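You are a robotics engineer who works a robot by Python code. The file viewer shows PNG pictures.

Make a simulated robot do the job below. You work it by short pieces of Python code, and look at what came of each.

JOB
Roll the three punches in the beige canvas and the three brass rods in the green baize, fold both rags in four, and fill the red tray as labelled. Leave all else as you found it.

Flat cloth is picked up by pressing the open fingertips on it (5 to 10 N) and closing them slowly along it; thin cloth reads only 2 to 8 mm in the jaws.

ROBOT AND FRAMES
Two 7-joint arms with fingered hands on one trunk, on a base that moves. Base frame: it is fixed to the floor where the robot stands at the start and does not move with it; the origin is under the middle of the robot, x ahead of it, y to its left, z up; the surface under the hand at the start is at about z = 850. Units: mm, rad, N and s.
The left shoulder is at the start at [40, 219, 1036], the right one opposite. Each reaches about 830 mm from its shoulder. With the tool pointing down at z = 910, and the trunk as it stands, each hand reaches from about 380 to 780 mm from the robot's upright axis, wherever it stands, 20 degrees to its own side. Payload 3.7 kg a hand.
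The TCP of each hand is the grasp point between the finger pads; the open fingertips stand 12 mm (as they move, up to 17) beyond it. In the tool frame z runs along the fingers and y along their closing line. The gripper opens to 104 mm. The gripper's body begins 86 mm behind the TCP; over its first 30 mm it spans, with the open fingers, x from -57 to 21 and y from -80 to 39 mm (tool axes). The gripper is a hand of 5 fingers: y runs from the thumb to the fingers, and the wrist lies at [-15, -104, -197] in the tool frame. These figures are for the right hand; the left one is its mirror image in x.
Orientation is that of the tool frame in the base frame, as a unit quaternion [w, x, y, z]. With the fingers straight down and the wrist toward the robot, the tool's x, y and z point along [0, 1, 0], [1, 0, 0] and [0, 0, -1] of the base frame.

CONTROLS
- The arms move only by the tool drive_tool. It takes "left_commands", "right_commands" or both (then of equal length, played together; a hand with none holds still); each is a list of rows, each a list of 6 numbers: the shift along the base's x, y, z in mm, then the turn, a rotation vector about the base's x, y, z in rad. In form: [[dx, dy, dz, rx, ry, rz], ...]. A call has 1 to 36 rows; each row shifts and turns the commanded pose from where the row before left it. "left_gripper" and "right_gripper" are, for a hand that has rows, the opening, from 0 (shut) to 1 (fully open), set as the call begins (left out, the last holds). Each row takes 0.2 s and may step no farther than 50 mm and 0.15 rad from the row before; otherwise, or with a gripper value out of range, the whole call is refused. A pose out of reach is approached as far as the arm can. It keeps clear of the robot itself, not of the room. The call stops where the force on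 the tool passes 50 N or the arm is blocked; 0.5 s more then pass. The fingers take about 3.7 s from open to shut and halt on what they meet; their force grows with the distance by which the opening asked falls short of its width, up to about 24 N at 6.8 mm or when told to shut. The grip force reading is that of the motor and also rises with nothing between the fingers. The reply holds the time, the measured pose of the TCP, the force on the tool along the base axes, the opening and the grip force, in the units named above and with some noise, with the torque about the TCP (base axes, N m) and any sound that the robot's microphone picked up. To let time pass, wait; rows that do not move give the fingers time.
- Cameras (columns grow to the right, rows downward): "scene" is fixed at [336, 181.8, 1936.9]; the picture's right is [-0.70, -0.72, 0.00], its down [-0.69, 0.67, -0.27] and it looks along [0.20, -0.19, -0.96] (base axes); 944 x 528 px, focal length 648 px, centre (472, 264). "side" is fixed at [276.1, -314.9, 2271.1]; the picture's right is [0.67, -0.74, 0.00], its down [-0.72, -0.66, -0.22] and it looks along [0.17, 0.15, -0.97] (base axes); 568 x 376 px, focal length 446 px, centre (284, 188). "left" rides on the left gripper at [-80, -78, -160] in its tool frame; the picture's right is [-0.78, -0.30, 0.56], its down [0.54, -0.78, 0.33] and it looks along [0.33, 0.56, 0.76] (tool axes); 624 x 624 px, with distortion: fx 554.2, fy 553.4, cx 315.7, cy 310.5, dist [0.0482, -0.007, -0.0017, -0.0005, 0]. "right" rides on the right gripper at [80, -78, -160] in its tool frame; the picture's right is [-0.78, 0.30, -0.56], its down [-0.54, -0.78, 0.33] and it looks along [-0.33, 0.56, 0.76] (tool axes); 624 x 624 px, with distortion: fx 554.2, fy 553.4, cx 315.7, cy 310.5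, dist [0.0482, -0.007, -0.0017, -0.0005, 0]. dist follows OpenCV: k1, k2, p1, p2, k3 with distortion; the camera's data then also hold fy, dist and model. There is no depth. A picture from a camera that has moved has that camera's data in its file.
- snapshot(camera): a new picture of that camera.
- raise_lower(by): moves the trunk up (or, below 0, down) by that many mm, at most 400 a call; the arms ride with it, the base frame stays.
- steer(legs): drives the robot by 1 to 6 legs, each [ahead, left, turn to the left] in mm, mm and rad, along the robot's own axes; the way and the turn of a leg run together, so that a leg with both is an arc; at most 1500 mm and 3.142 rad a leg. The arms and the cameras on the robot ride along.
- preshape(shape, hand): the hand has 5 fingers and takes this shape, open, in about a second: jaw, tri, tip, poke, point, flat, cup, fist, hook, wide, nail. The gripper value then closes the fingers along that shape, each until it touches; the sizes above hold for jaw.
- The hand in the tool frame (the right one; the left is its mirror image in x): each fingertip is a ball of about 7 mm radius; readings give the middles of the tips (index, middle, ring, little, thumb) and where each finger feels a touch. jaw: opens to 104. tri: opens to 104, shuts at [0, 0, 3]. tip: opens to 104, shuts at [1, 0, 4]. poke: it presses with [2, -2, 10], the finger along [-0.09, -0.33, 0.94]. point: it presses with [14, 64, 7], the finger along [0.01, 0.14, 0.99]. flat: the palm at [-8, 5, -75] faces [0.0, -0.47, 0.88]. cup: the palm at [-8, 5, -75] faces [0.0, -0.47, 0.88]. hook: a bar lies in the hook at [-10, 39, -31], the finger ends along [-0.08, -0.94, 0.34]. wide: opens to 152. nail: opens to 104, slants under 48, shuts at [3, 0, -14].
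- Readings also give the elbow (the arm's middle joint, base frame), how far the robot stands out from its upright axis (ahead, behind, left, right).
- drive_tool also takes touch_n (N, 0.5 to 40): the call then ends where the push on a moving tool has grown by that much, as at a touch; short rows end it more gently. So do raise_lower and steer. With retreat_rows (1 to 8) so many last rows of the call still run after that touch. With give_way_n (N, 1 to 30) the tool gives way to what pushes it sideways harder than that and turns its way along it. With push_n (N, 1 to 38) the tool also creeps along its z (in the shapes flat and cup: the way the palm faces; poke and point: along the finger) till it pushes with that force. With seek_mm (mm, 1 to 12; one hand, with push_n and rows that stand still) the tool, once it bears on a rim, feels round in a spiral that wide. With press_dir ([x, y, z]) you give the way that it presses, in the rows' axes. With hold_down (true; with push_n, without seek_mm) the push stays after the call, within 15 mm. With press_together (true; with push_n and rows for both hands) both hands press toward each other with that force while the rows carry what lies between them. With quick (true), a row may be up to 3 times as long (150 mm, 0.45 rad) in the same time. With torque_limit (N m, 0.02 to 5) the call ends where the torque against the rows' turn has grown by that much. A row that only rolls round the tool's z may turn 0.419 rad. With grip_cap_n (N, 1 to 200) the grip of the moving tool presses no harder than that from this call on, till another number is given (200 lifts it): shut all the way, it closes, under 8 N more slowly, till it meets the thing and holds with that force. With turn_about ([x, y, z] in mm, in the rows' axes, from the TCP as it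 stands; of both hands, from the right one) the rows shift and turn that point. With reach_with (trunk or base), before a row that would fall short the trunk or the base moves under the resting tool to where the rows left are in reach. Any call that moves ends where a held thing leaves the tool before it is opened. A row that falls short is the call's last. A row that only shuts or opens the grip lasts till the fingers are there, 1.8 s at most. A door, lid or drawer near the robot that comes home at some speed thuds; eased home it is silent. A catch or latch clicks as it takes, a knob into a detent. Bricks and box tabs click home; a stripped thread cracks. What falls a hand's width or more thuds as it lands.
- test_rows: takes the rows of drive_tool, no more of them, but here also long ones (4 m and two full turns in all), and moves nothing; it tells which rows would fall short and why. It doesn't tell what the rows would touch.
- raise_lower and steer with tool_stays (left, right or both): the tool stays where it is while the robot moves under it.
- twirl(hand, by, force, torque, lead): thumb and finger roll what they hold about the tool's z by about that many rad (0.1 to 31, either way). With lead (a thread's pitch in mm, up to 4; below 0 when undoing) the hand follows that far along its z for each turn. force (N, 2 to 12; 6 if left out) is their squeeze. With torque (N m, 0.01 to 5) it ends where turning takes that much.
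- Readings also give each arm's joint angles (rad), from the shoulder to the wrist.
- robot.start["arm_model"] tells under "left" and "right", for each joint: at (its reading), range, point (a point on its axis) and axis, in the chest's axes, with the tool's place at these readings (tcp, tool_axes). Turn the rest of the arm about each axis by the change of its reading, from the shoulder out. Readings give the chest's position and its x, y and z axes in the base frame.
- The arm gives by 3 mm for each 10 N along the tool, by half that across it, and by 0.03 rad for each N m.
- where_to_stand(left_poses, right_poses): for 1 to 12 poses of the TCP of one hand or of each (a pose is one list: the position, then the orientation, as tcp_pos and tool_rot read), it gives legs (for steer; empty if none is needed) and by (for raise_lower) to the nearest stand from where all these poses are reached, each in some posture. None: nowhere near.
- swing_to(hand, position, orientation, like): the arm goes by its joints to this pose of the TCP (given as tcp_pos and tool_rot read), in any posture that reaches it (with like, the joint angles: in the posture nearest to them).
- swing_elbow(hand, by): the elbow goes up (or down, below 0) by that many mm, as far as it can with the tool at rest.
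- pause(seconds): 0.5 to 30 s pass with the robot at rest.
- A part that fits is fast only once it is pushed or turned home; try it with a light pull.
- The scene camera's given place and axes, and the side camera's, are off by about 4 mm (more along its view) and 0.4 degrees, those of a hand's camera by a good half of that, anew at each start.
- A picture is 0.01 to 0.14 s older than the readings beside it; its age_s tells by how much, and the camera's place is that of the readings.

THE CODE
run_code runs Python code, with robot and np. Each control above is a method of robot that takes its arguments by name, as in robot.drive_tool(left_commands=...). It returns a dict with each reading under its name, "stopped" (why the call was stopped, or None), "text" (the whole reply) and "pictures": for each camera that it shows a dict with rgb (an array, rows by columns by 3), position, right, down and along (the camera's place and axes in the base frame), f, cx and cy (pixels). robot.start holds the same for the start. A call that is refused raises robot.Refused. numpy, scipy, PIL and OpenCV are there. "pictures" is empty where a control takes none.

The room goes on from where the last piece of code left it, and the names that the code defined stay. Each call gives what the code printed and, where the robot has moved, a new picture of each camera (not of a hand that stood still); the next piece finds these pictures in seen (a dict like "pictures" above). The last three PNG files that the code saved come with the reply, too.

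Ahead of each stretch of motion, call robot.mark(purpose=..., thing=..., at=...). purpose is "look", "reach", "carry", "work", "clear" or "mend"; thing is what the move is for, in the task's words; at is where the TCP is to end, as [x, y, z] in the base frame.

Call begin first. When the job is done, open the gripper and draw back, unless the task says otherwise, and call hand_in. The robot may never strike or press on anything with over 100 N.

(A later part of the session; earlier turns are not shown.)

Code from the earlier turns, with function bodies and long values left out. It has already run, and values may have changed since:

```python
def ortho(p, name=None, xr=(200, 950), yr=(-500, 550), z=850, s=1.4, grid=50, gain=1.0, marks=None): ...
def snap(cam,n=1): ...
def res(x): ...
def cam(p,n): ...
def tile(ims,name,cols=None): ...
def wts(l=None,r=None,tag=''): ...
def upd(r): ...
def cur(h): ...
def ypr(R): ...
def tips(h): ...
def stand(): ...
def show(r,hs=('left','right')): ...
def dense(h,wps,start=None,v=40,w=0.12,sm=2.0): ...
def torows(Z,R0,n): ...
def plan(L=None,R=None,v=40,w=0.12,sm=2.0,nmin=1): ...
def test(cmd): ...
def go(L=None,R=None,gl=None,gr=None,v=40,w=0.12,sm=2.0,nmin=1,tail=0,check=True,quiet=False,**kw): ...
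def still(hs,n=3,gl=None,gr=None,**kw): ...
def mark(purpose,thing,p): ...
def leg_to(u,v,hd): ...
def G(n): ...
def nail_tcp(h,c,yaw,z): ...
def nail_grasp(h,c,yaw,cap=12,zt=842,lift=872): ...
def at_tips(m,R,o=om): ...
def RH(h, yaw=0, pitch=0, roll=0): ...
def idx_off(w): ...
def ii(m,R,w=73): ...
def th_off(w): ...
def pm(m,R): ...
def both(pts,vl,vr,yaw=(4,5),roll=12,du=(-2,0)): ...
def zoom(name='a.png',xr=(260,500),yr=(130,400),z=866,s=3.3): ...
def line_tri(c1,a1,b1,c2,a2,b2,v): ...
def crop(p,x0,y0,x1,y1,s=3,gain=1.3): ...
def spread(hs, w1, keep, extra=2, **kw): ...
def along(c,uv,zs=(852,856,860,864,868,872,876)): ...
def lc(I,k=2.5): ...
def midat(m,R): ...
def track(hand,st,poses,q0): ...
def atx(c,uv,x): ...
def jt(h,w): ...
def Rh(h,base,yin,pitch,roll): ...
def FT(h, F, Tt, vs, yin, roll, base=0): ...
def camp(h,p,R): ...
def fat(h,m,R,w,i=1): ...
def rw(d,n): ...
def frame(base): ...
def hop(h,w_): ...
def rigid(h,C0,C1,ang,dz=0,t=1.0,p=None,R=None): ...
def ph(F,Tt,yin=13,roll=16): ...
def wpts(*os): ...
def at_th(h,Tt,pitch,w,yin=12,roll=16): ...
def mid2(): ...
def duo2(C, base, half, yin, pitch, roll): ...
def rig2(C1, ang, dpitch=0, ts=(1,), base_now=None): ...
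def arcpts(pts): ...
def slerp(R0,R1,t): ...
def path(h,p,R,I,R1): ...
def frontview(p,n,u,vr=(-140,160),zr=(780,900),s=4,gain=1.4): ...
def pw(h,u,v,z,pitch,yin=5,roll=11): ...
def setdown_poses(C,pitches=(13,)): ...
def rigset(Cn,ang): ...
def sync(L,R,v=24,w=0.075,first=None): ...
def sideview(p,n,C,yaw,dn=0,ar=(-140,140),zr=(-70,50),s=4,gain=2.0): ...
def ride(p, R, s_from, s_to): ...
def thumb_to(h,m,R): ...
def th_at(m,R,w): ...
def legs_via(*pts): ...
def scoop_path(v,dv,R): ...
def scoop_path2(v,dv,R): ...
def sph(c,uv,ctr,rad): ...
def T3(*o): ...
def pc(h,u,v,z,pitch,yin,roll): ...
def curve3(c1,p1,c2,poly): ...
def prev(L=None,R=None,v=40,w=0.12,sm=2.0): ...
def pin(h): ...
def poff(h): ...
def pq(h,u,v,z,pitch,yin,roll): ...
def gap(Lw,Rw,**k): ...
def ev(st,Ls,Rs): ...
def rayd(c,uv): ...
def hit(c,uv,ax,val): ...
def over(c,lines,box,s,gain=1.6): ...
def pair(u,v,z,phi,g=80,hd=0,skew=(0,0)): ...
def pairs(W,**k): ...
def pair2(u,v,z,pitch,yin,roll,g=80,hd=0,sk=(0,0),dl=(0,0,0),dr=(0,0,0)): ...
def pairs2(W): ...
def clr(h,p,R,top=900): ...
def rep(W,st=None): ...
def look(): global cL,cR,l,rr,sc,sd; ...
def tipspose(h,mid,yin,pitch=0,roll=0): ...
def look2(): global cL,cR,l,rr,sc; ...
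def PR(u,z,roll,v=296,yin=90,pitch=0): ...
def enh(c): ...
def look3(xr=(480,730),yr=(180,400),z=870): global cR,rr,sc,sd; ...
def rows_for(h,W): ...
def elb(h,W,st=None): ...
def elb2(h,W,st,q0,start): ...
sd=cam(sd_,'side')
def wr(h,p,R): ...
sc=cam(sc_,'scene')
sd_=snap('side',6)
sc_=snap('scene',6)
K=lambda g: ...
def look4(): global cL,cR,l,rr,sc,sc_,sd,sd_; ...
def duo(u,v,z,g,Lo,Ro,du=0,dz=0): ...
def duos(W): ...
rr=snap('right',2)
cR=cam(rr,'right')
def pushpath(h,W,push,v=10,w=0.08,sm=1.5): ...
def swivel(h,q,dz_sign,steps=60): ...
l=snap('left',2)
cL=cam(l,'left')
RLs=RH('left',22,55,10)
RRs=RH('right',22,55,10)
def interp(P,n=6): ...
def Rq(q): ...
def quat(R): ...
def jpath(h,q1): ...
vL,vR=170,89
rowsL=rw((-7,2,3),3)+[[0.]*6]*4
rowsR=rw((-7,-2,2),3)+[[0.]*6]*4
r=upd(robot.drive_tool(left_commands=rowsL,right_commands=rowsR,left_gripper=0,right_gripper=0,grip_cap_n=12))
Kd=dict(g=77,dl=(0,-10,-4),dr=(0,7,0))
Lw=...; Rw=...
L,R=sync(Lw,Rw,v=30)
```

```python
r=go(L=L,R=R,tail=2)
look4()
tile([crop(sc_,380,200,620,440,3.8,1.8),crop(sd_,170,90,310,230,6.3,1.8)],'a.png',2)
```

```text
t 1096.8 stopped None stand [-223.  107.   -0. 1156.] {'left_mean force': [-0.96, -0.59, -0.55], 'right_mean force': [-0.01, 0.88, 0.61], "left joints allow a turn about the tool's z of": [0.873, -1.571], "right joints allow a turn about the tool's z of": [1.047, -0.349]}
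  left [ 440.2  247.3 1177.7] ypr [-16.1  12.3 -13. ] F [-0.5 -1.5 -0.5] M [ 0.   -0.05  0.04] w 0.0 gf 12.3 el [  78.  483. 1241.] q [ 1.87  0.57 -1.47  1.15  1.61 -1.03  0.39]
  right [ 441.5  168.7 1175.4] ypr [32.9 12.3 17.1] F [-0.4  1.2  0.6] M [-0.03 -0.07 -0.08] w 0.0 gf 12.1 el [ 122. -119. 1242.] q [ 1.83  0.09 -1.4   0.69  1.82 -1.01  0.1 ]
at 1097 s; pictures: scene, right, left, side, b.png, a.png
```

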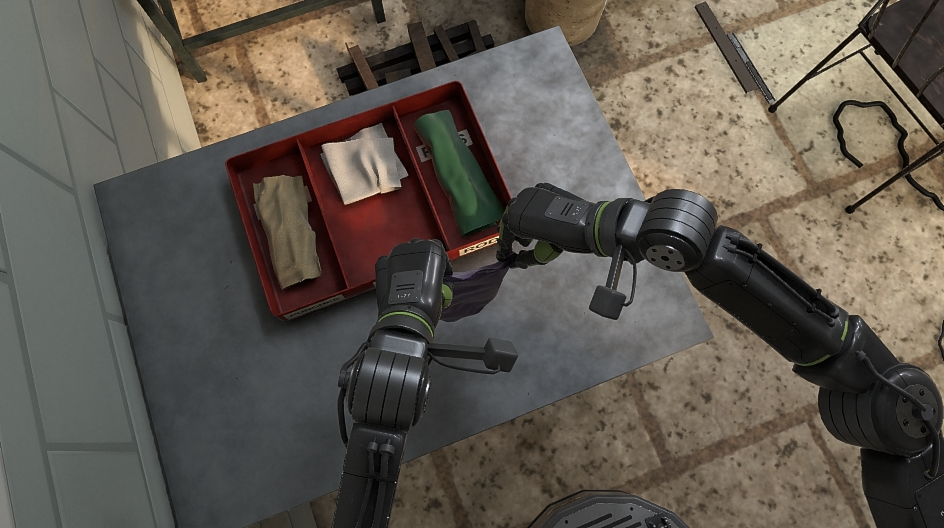

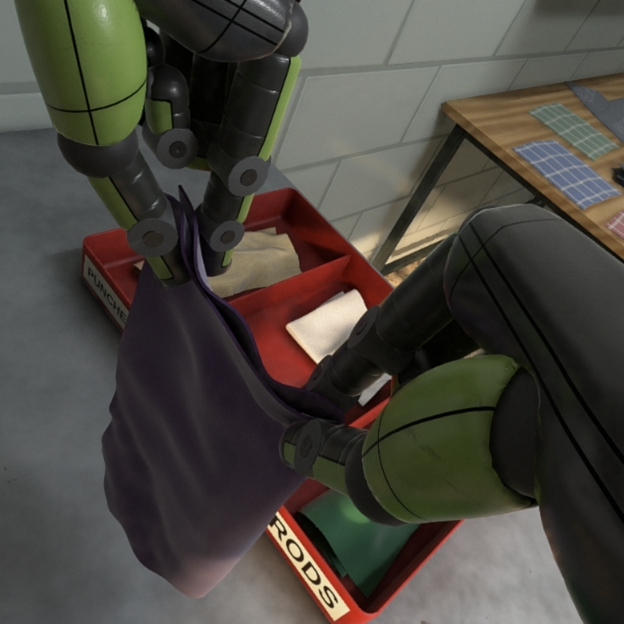

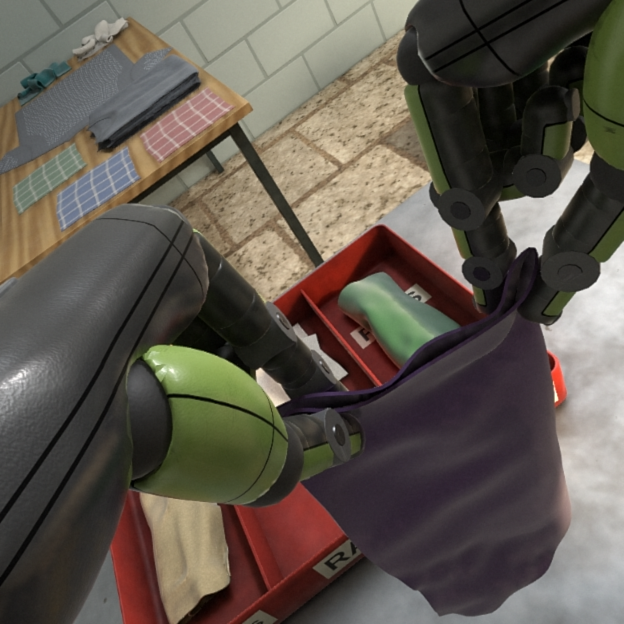

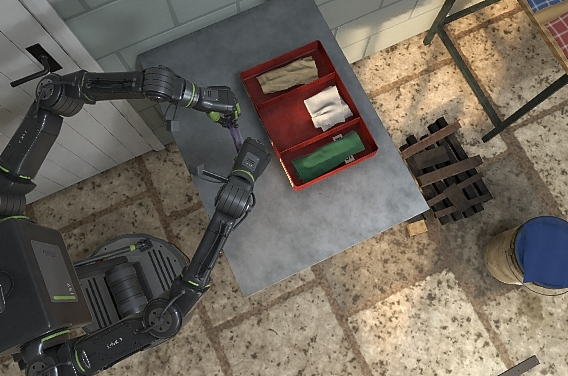

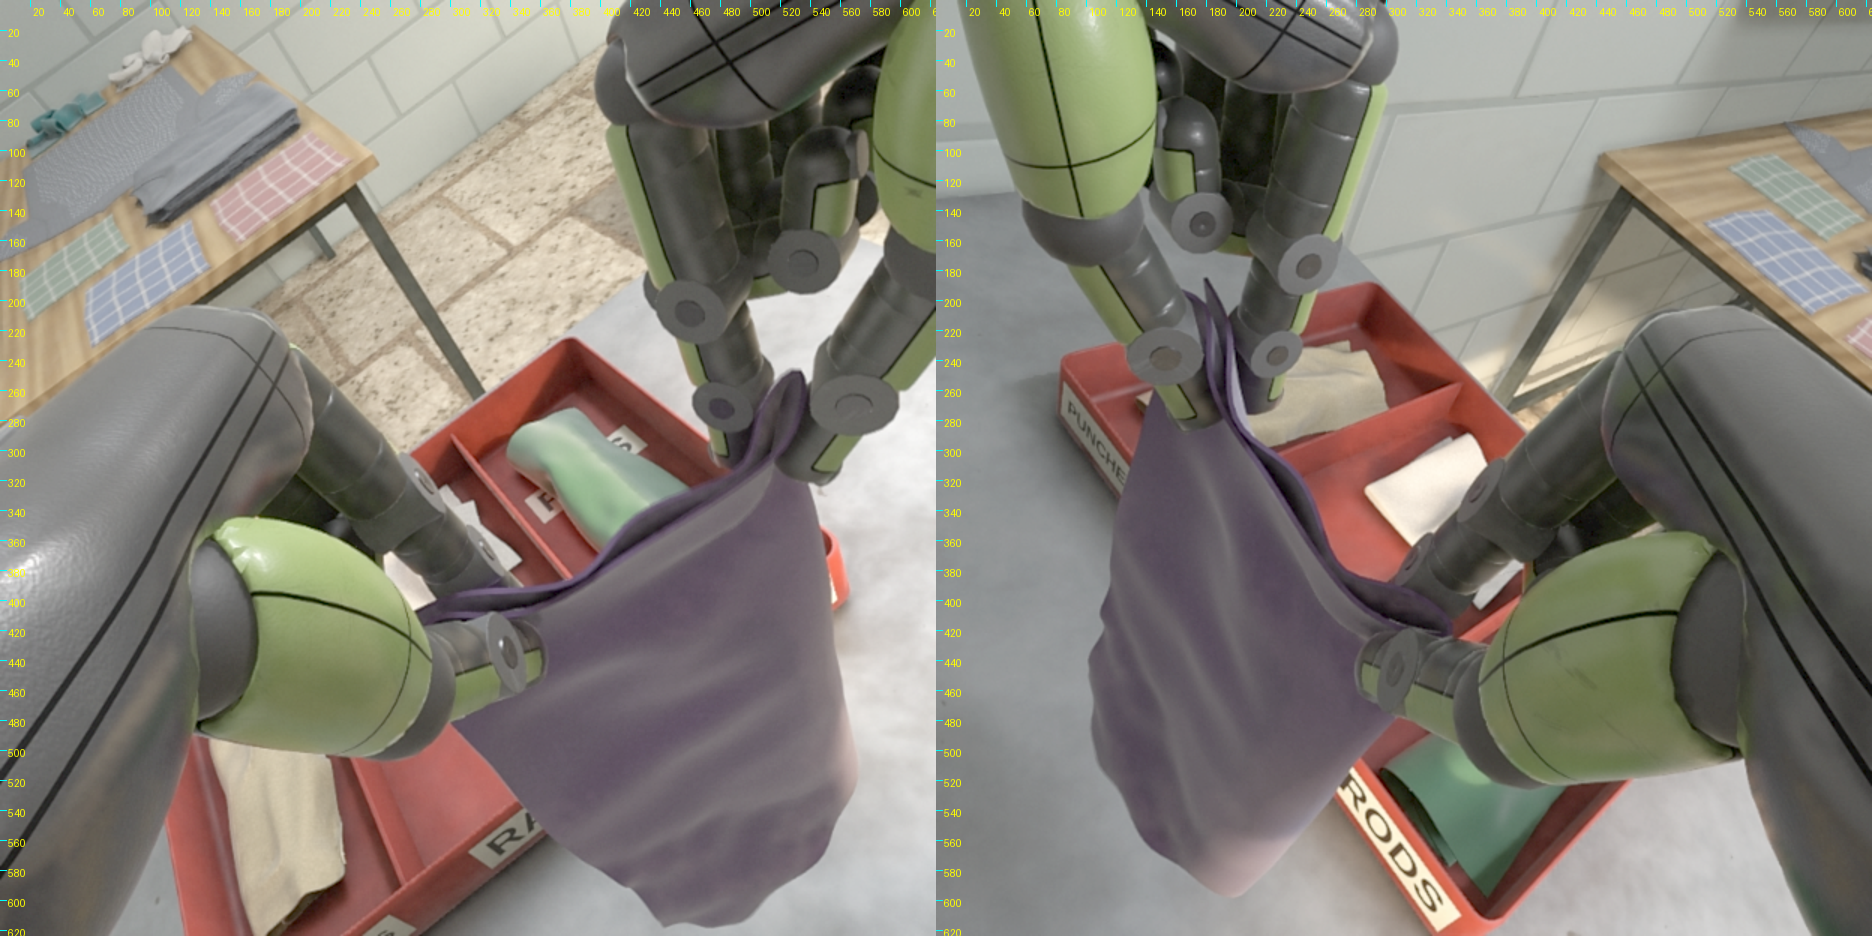

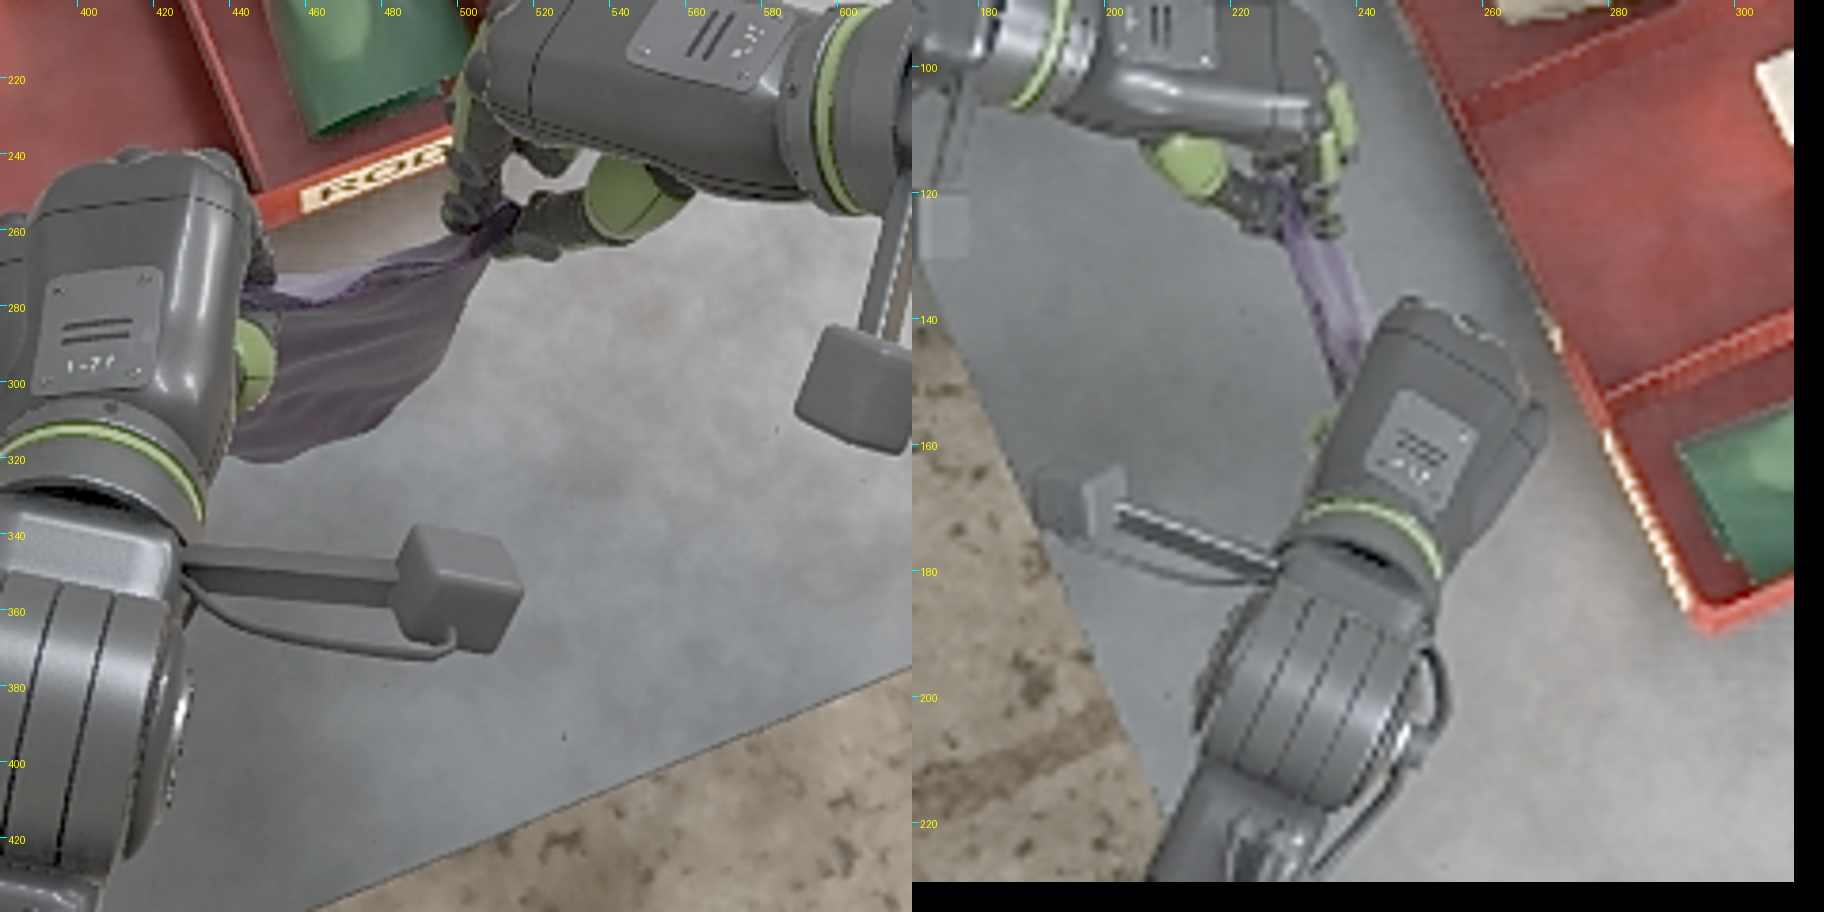

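```python
r=upd(robot.steer(legs=legs_via((38,197,0)))); show(r)
print(pin('left'),pin('right'))
look4()
tile([crop(sc_,280,110,480,310,4.6,1.8),crop(sd_,250,60,370,180,7.5,1.8)],'a.png',2)
```

```text
t 1100.0 stopped None stand [  40.  200.    0. 1156.] {}
  left [ 704.2  341.1 1177.1] ypr [-15.8  12.3 -13. ] F [-0.6 -0.8 -0.6] M [-0.04 -0.09  0.06] w 0.0 gf 12.1 el [ 341.  575. 1241.] q [ 1.87  0.58 -1.47  1.15  1.61 -1.03  0.39]
  right [ 705.3  263.5 1175. ] ypr [33.2 12.2 17.1] F [-0.7  0.7  0.4] M [ 0.01 -0.1  -0.09] w 0.0 gf 11.7 el [ 388.  -27. 1242.] q [ 1.83  0.09 -1.4   0.7   1.82 -1.01  0.11]
[ 702.24912234  339.72743087 1173.62332837] [ 701.79097383  264.58767334 1171.03726654]
at 1101 s; pictures: scene, right, left, side, b.png, a.png
```

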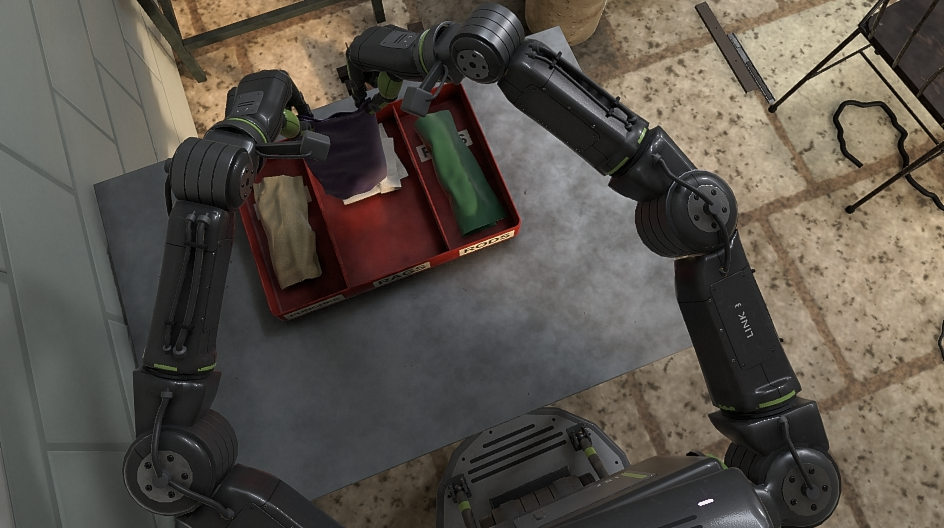

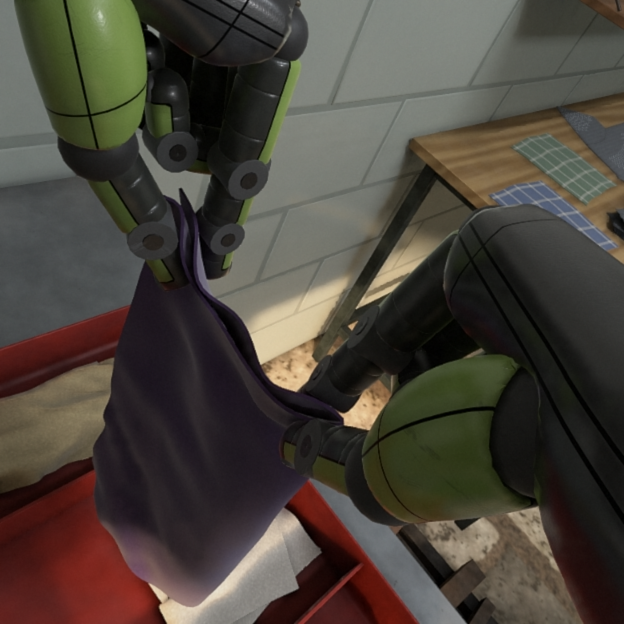

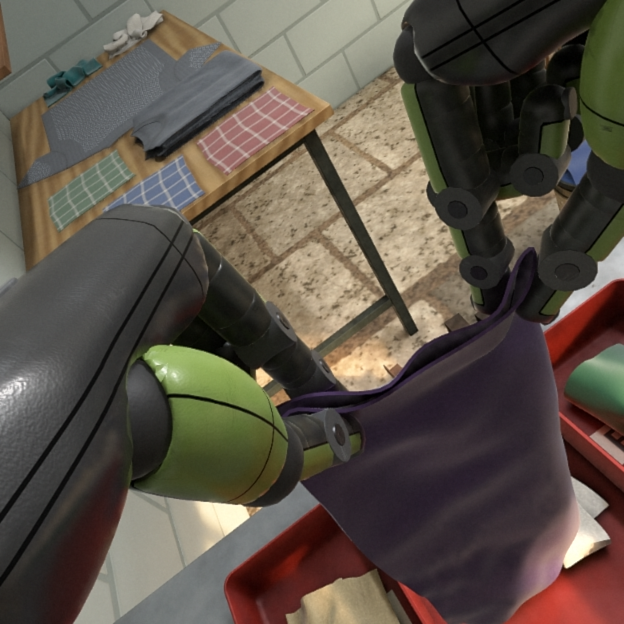

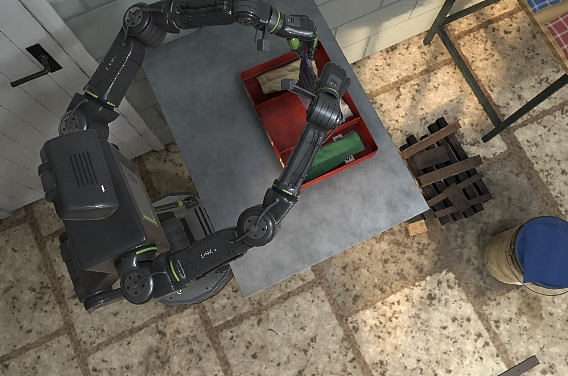

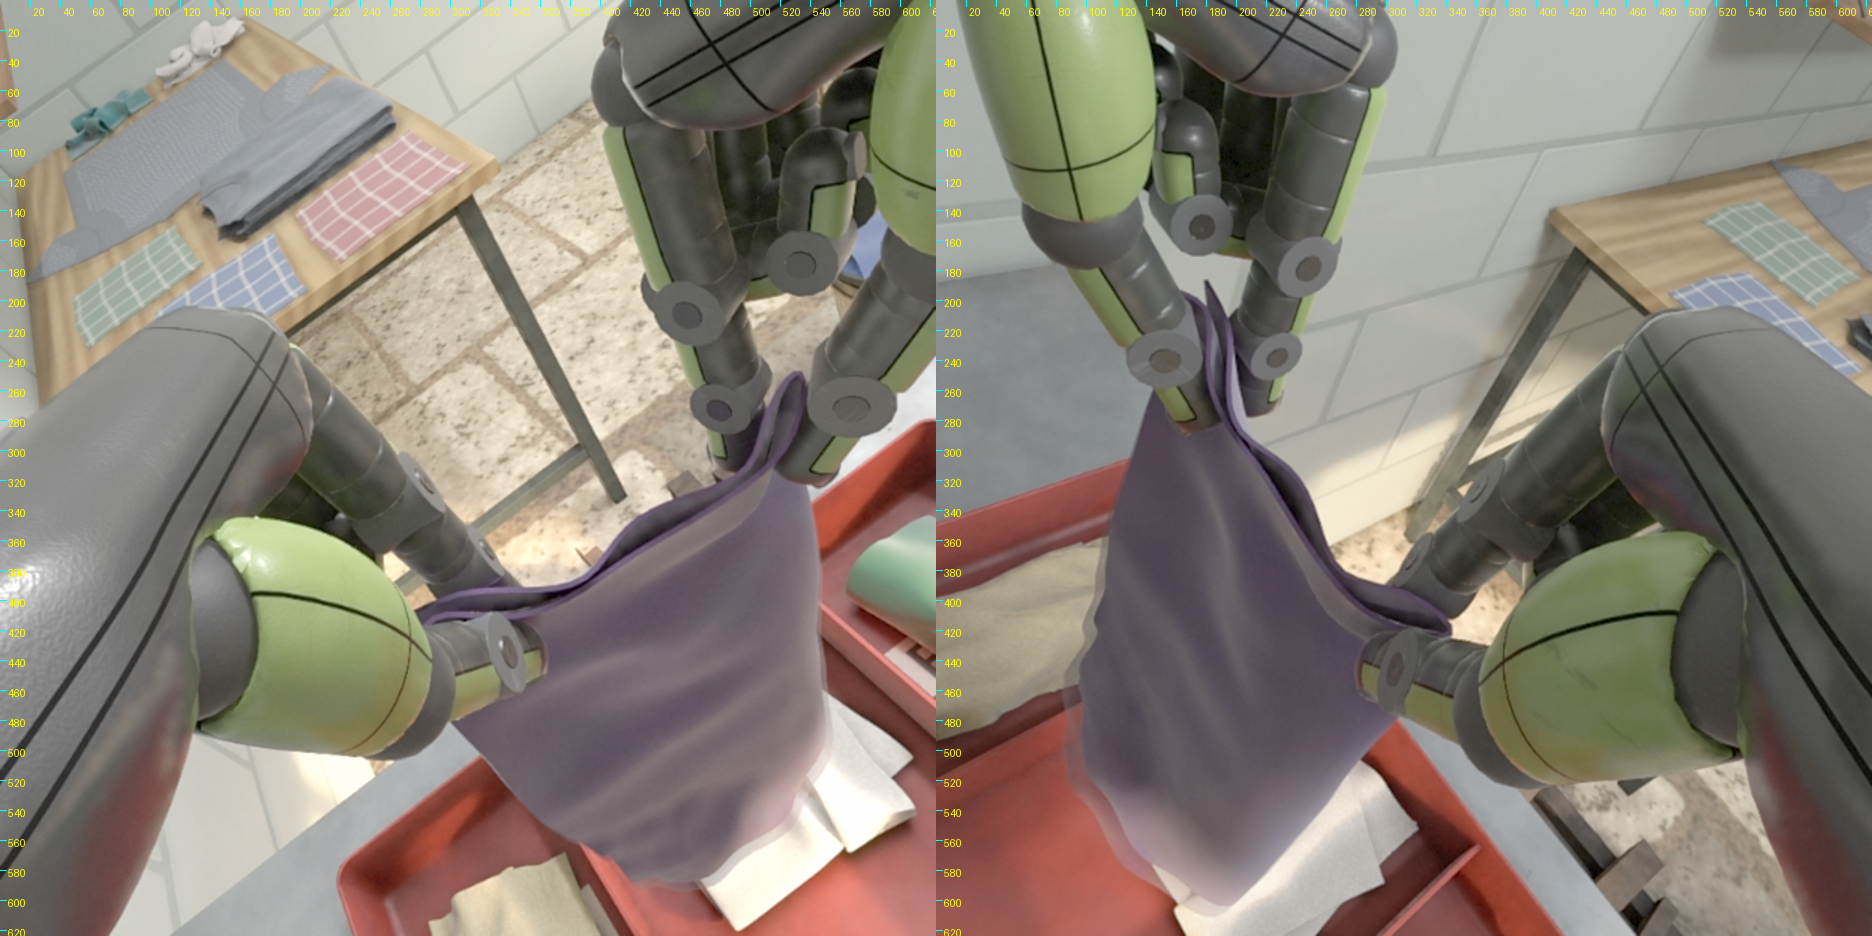

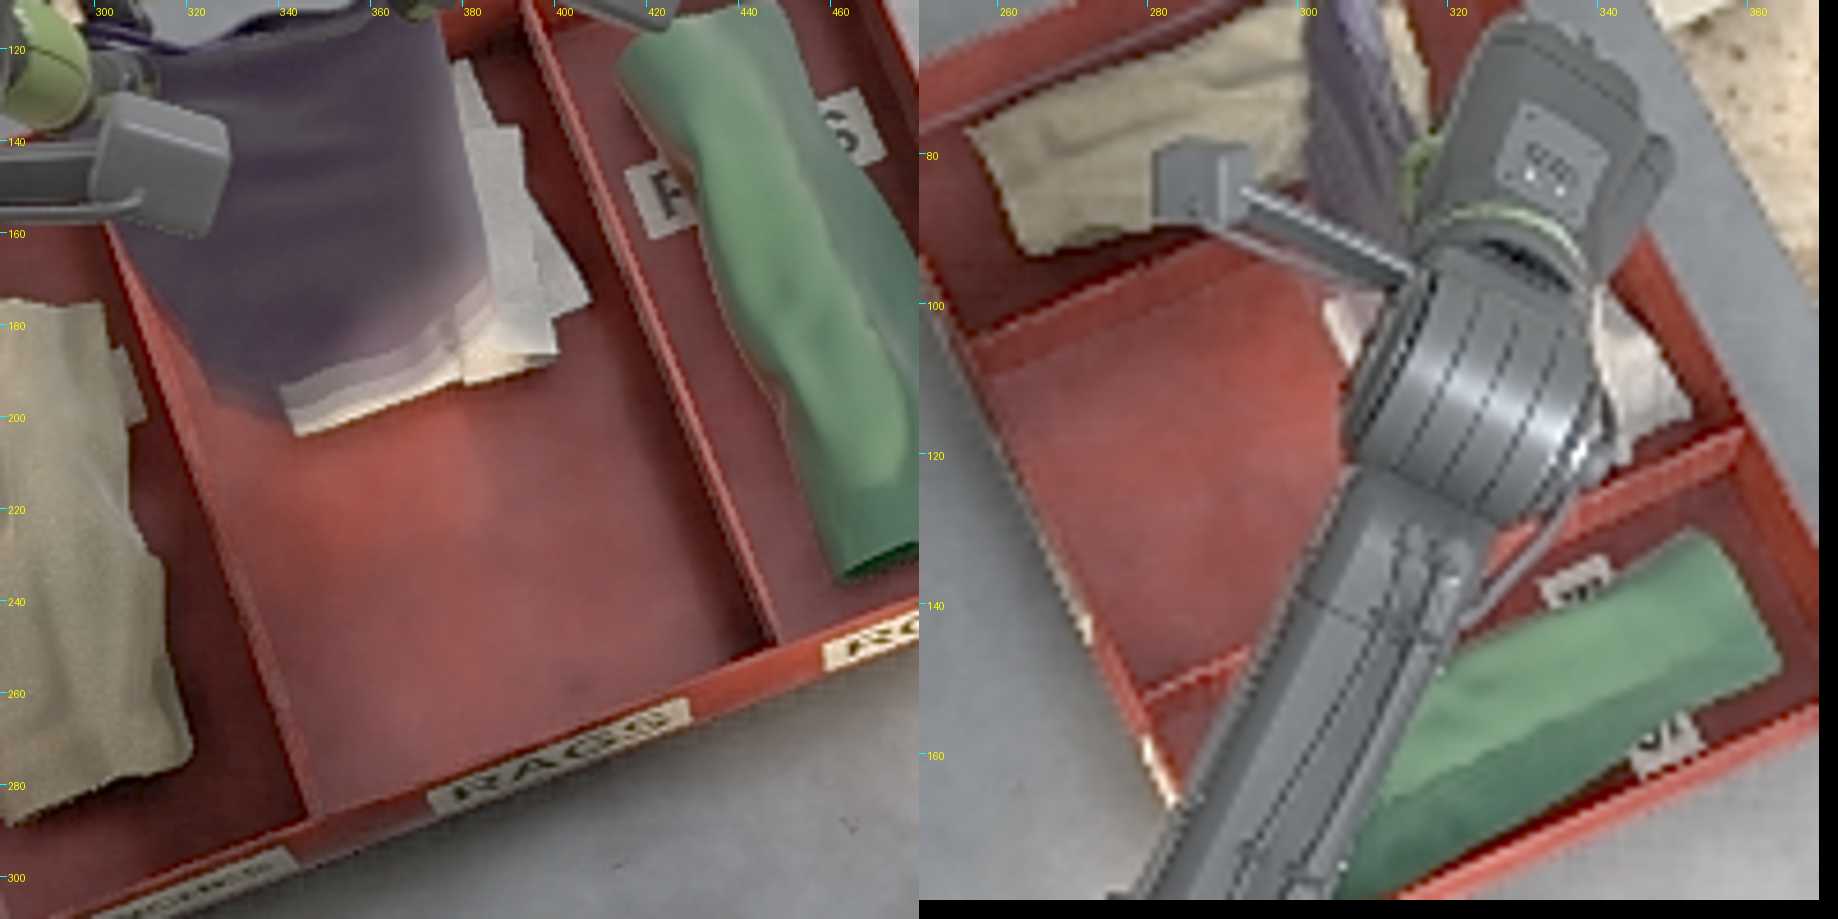

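```python
Kd=dict(g=76,dl=(0,-10,-4),dr=(0,7,0))
WW=[(708,297,1128,13,26,17,Kd),(705,296,1104,14,26,17,Kd),(680,296,1082,14,26,17,Kd),(648,296,1062,14,26,17,Kd)]
Lw,Rw=pairs2(WW)
L,R=sync(Lw,Rw,v=10)
prev(L,R)
r=go(L=L,R=R,tail=1)
def look5():
    global l,rr,cL,cR,sc,sd,sc_,sd_
    l=snap('left',1);rr=snap('right',1); sc_=snap('scene',4); sd_=snap('side',4); sc=cam(sc_,'scene'); sd=cam(sd_,'side')
    cL=cam(l,'left');cR=cam(rr,'right')
    tile([crop(l,0,0,624,624,1.5,1.9),crop(rr,0,0,624,624,1.5,1.9)],'b.png',2)
    tile([ortho(c_,None,xr=(540,780),yr=(190,410),z=857,s=3.9,grid=20,gain=1.9) for c_ in (sc,sd)],'a.png',2)
look5()
```

```text
left err 0.0 margin 0.89 elbows [[349, 574, 1229], [353, 577, 1202], [349, 588, 1172], [334, 611, 1153], [321, 627, 1141]]
right err 0.0 margin 0.47 elbows [[393, -19, 1231], [398, -29, 1205], [400, -50, 1173], [395, -81, 1149], [390, -100, 1135]]
cam dist [105, 106, 107, 108, 110, 110, 110, 110, 110] tcp dist [77, 77, 78, 78, 78, 78, 78, 78, 78]
t 1105.0 stopped None stand [  40.  200.    0. 1156.] {"left joints allow a turn about the tool's z of": [1.745, -2.443], "right joints allow a turn about the tool's z of": [1.92, -1.047]}
  left [ 649.4  335.2 1065.2] ypr [-15.7  14.  -13.3] F [-0.8 -1.6 -0.5] M [ 0.   -0.11  0.09] w 0.0 gf 12.1 el [ 310.  633. 1190.] q [ 1.72  0.8  -1.56  1.63  1.33 -0.82  0.73]
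  right [ 650.5  256.1 1065.9] ypr [32.8 13.8 17.1] F [-0.3  1.2  0.6] M [-0.01 -0.06 -0.06] w 0.0 gf 11.9 el [ 383. -114. 1195.] q [ 1.7   0.37 -1.56  1.33  1.55 -0.73  0.52]
at 1105 s; pictures: scene, right, left, side, b.png, a.png
```

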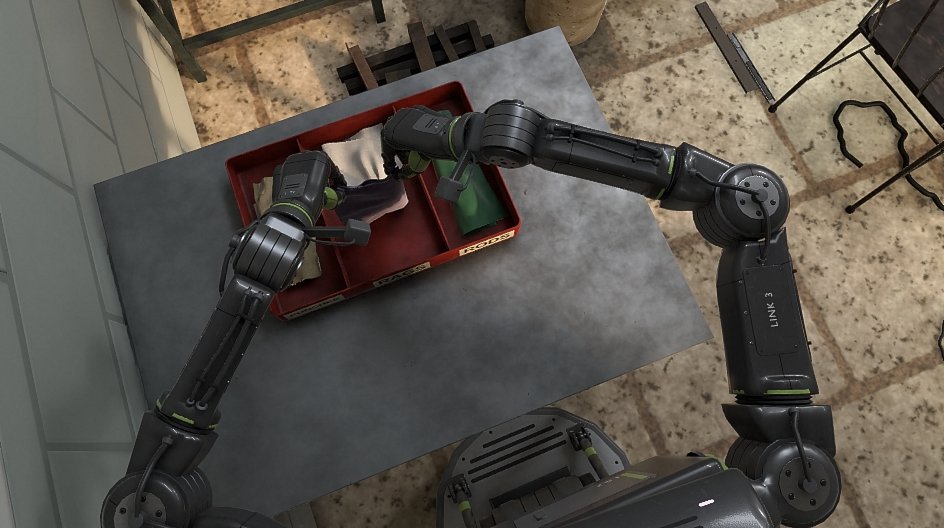

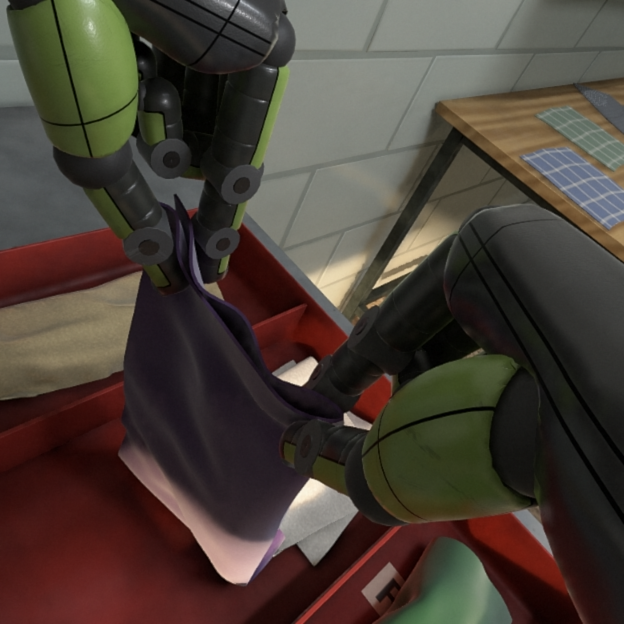

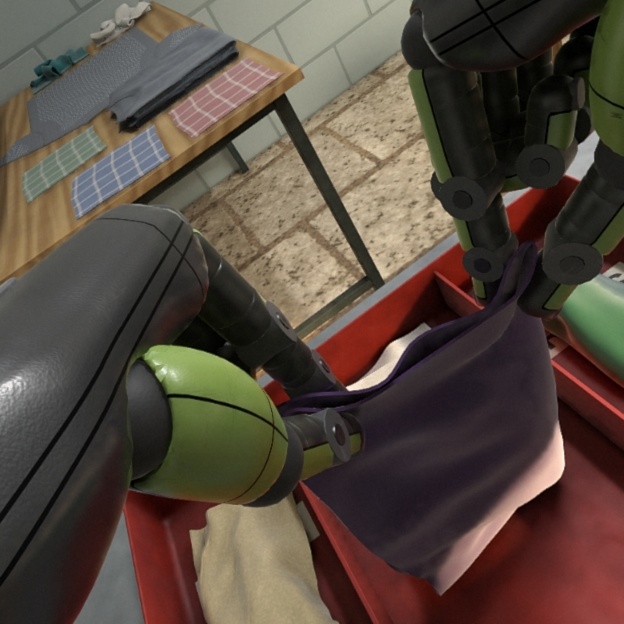

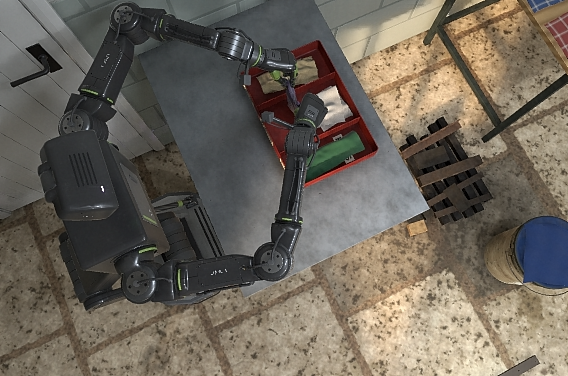

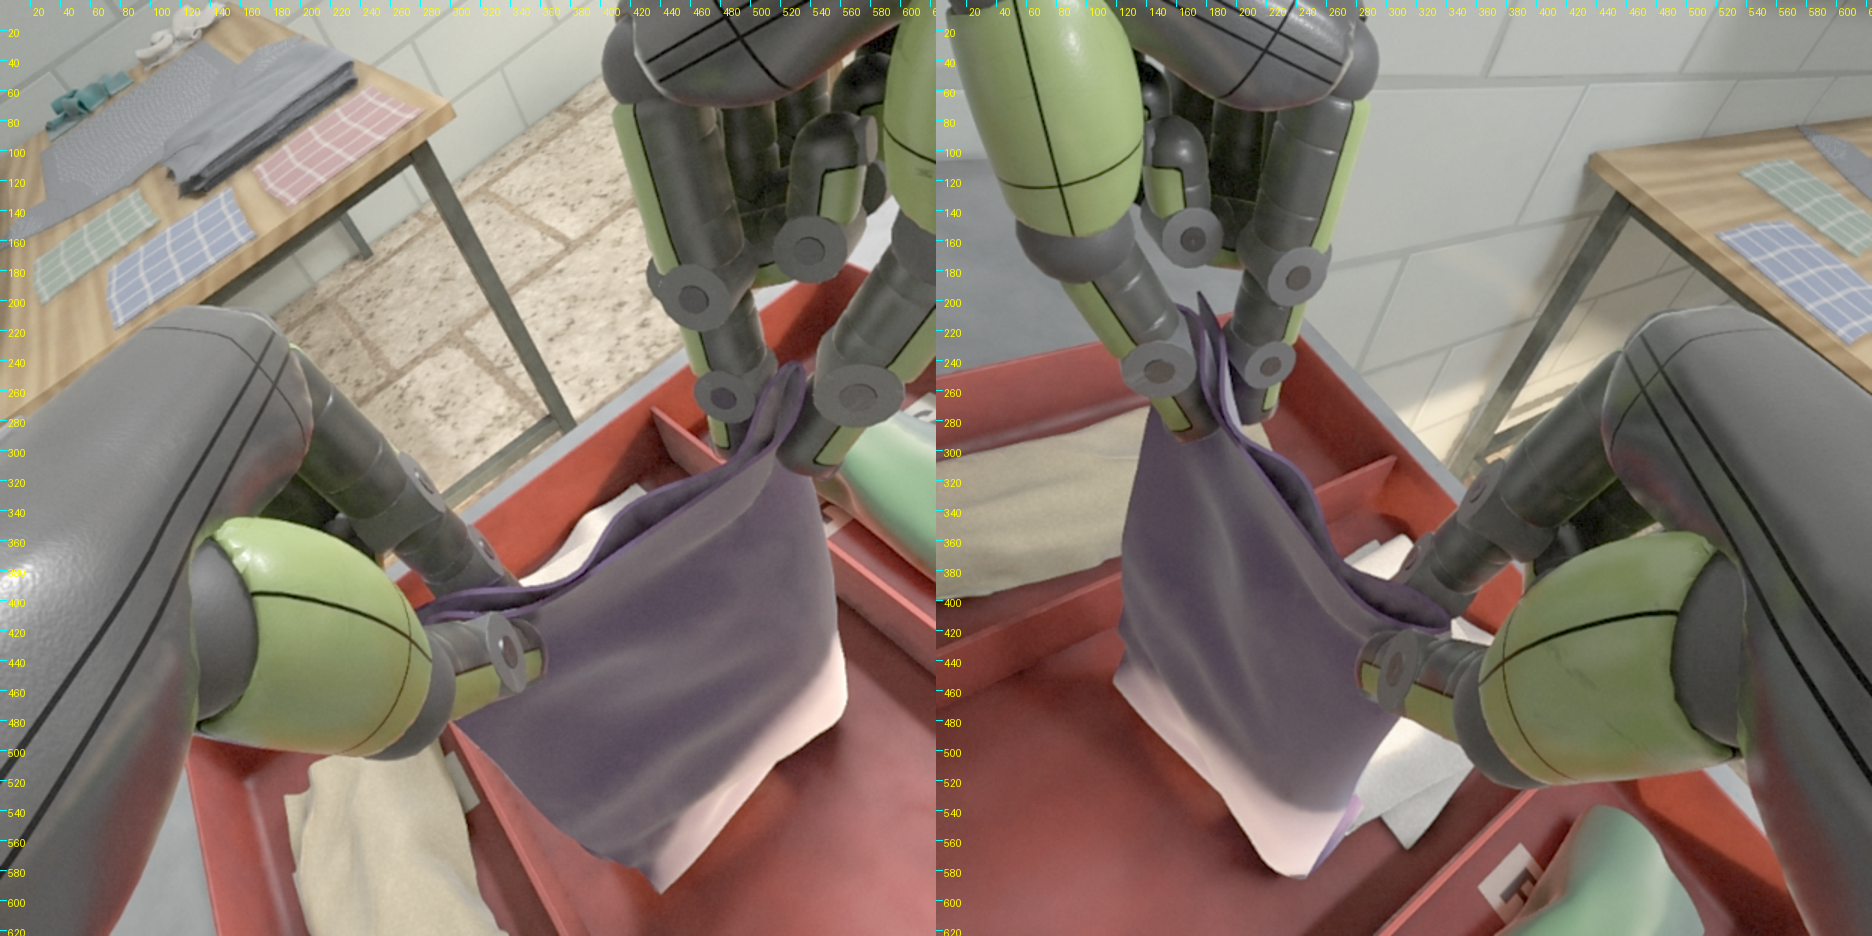

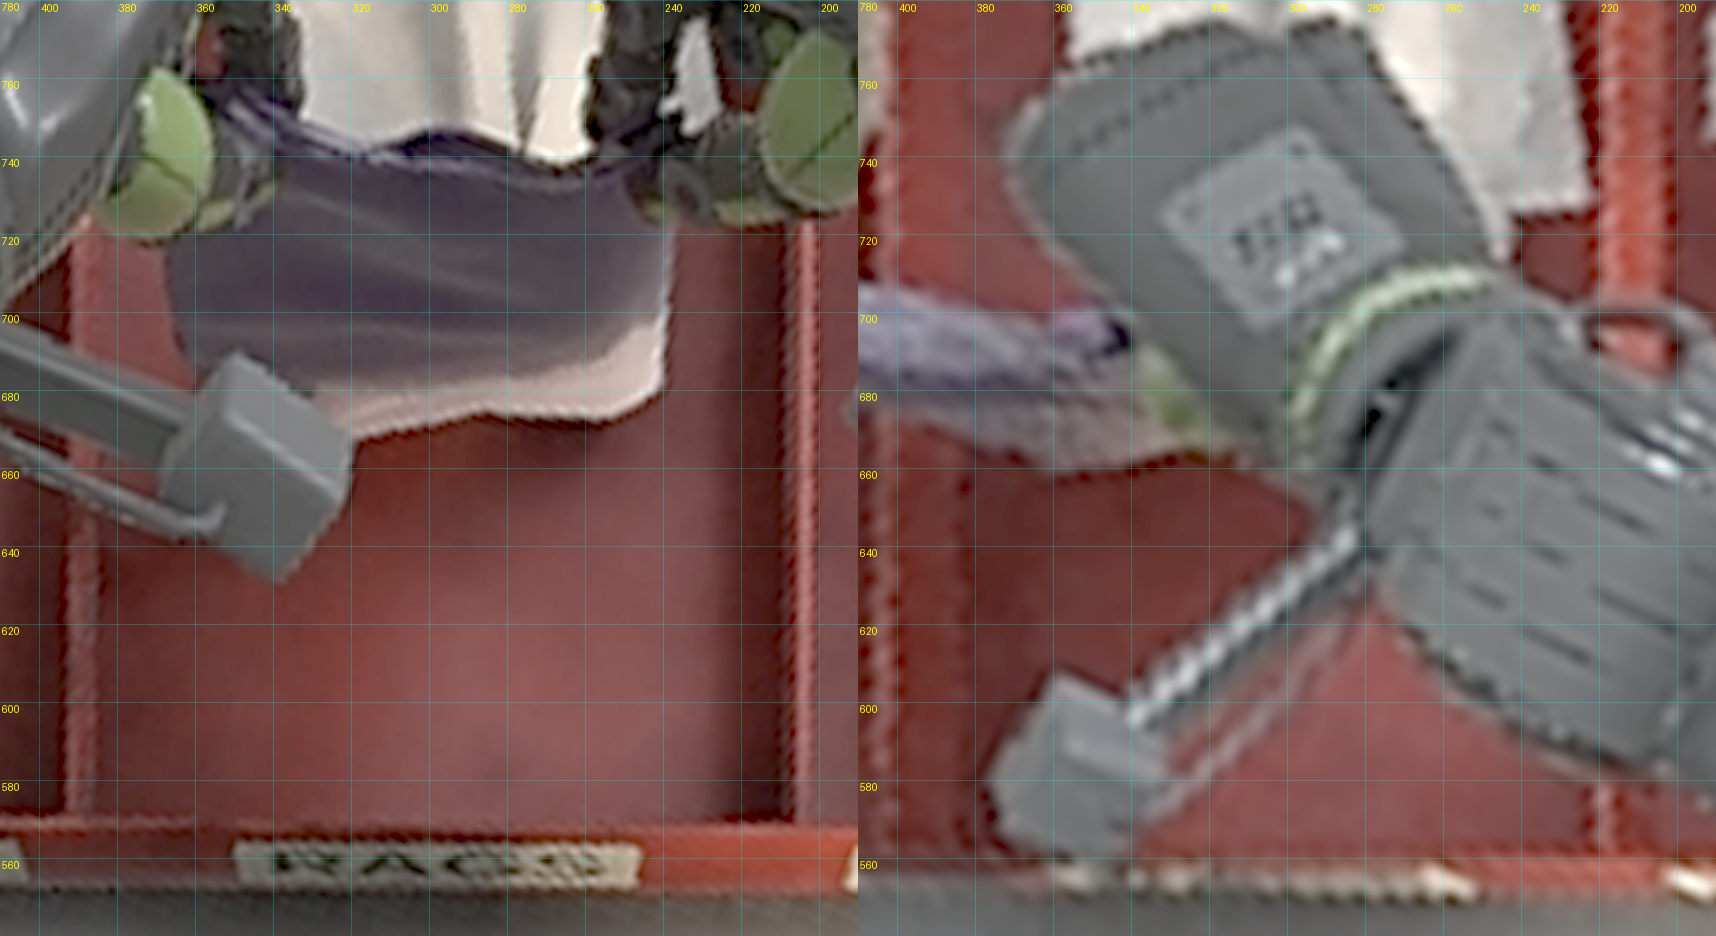

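```python
print('far end right',hit(cR,(283,530),2,860).round(1))
WW=[(620,296,1046,14,26,17,Kd),(596,296,1024,14,26,17,Kd)]
Lw,Rw=pairs2(WW)
L,R=sync(Lw,Rw,v=10)
prev(L,R)
r=go(L=L,R=R,tail=1)
look5()
```

```text
far end right [726.6 248.6 860. ]
left err 0.0 margin 0.64 elbows [[315, 633, 1176], [313, 636, 1157], [304, 644, 1144], [296, 651, 1131], [291, 655, 1124]]
right err 0.0 margin 0.77 elbows [[387, -111, 1176], [387, -114, 1155], [384, -122, 1138], [380, -129, 1122], [377, -132, 1112]]
cam dist [111, 111, 111, 110, 110, 110, 110, 110, 110] tcp dist [79, 79, 78, 78, 78, 78, 78, 78, 78]
t 1107.8 stopped None stand [  40.  200.    0. 1156.] {"left joints allow a turn about the tool's z of": [3.142, -2.618], "right joints allow a turn about the tool's z of": [2.443, -1.571]}
  left [ 597.8  335.  1027.9] ypr [-16.5  14.1 -12.7] F [-0.4 -0.4 -0.5] M [-0.02 -0.07  0.04] w 0.0 gf 11.7 el [ 284.  659. 1176.] q [ 1.67  0.92 -1.59  1.88  1.15 -0.8   0.91]
  right [ 599.9  258.3 1027.9] ypr [32.9 14.5 16.9] F [-0.6  0.2  0.6] M [-0.04 -0.06 -0.07] w 0.0 gf 12.2 el [ 373. -141. 1190.] q [ 1.69  0.46 -1.66  1.61  1.3  -0.65  0.83]
at 1108 s; pictures: scene, right, left, side, b.png, a.png
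```

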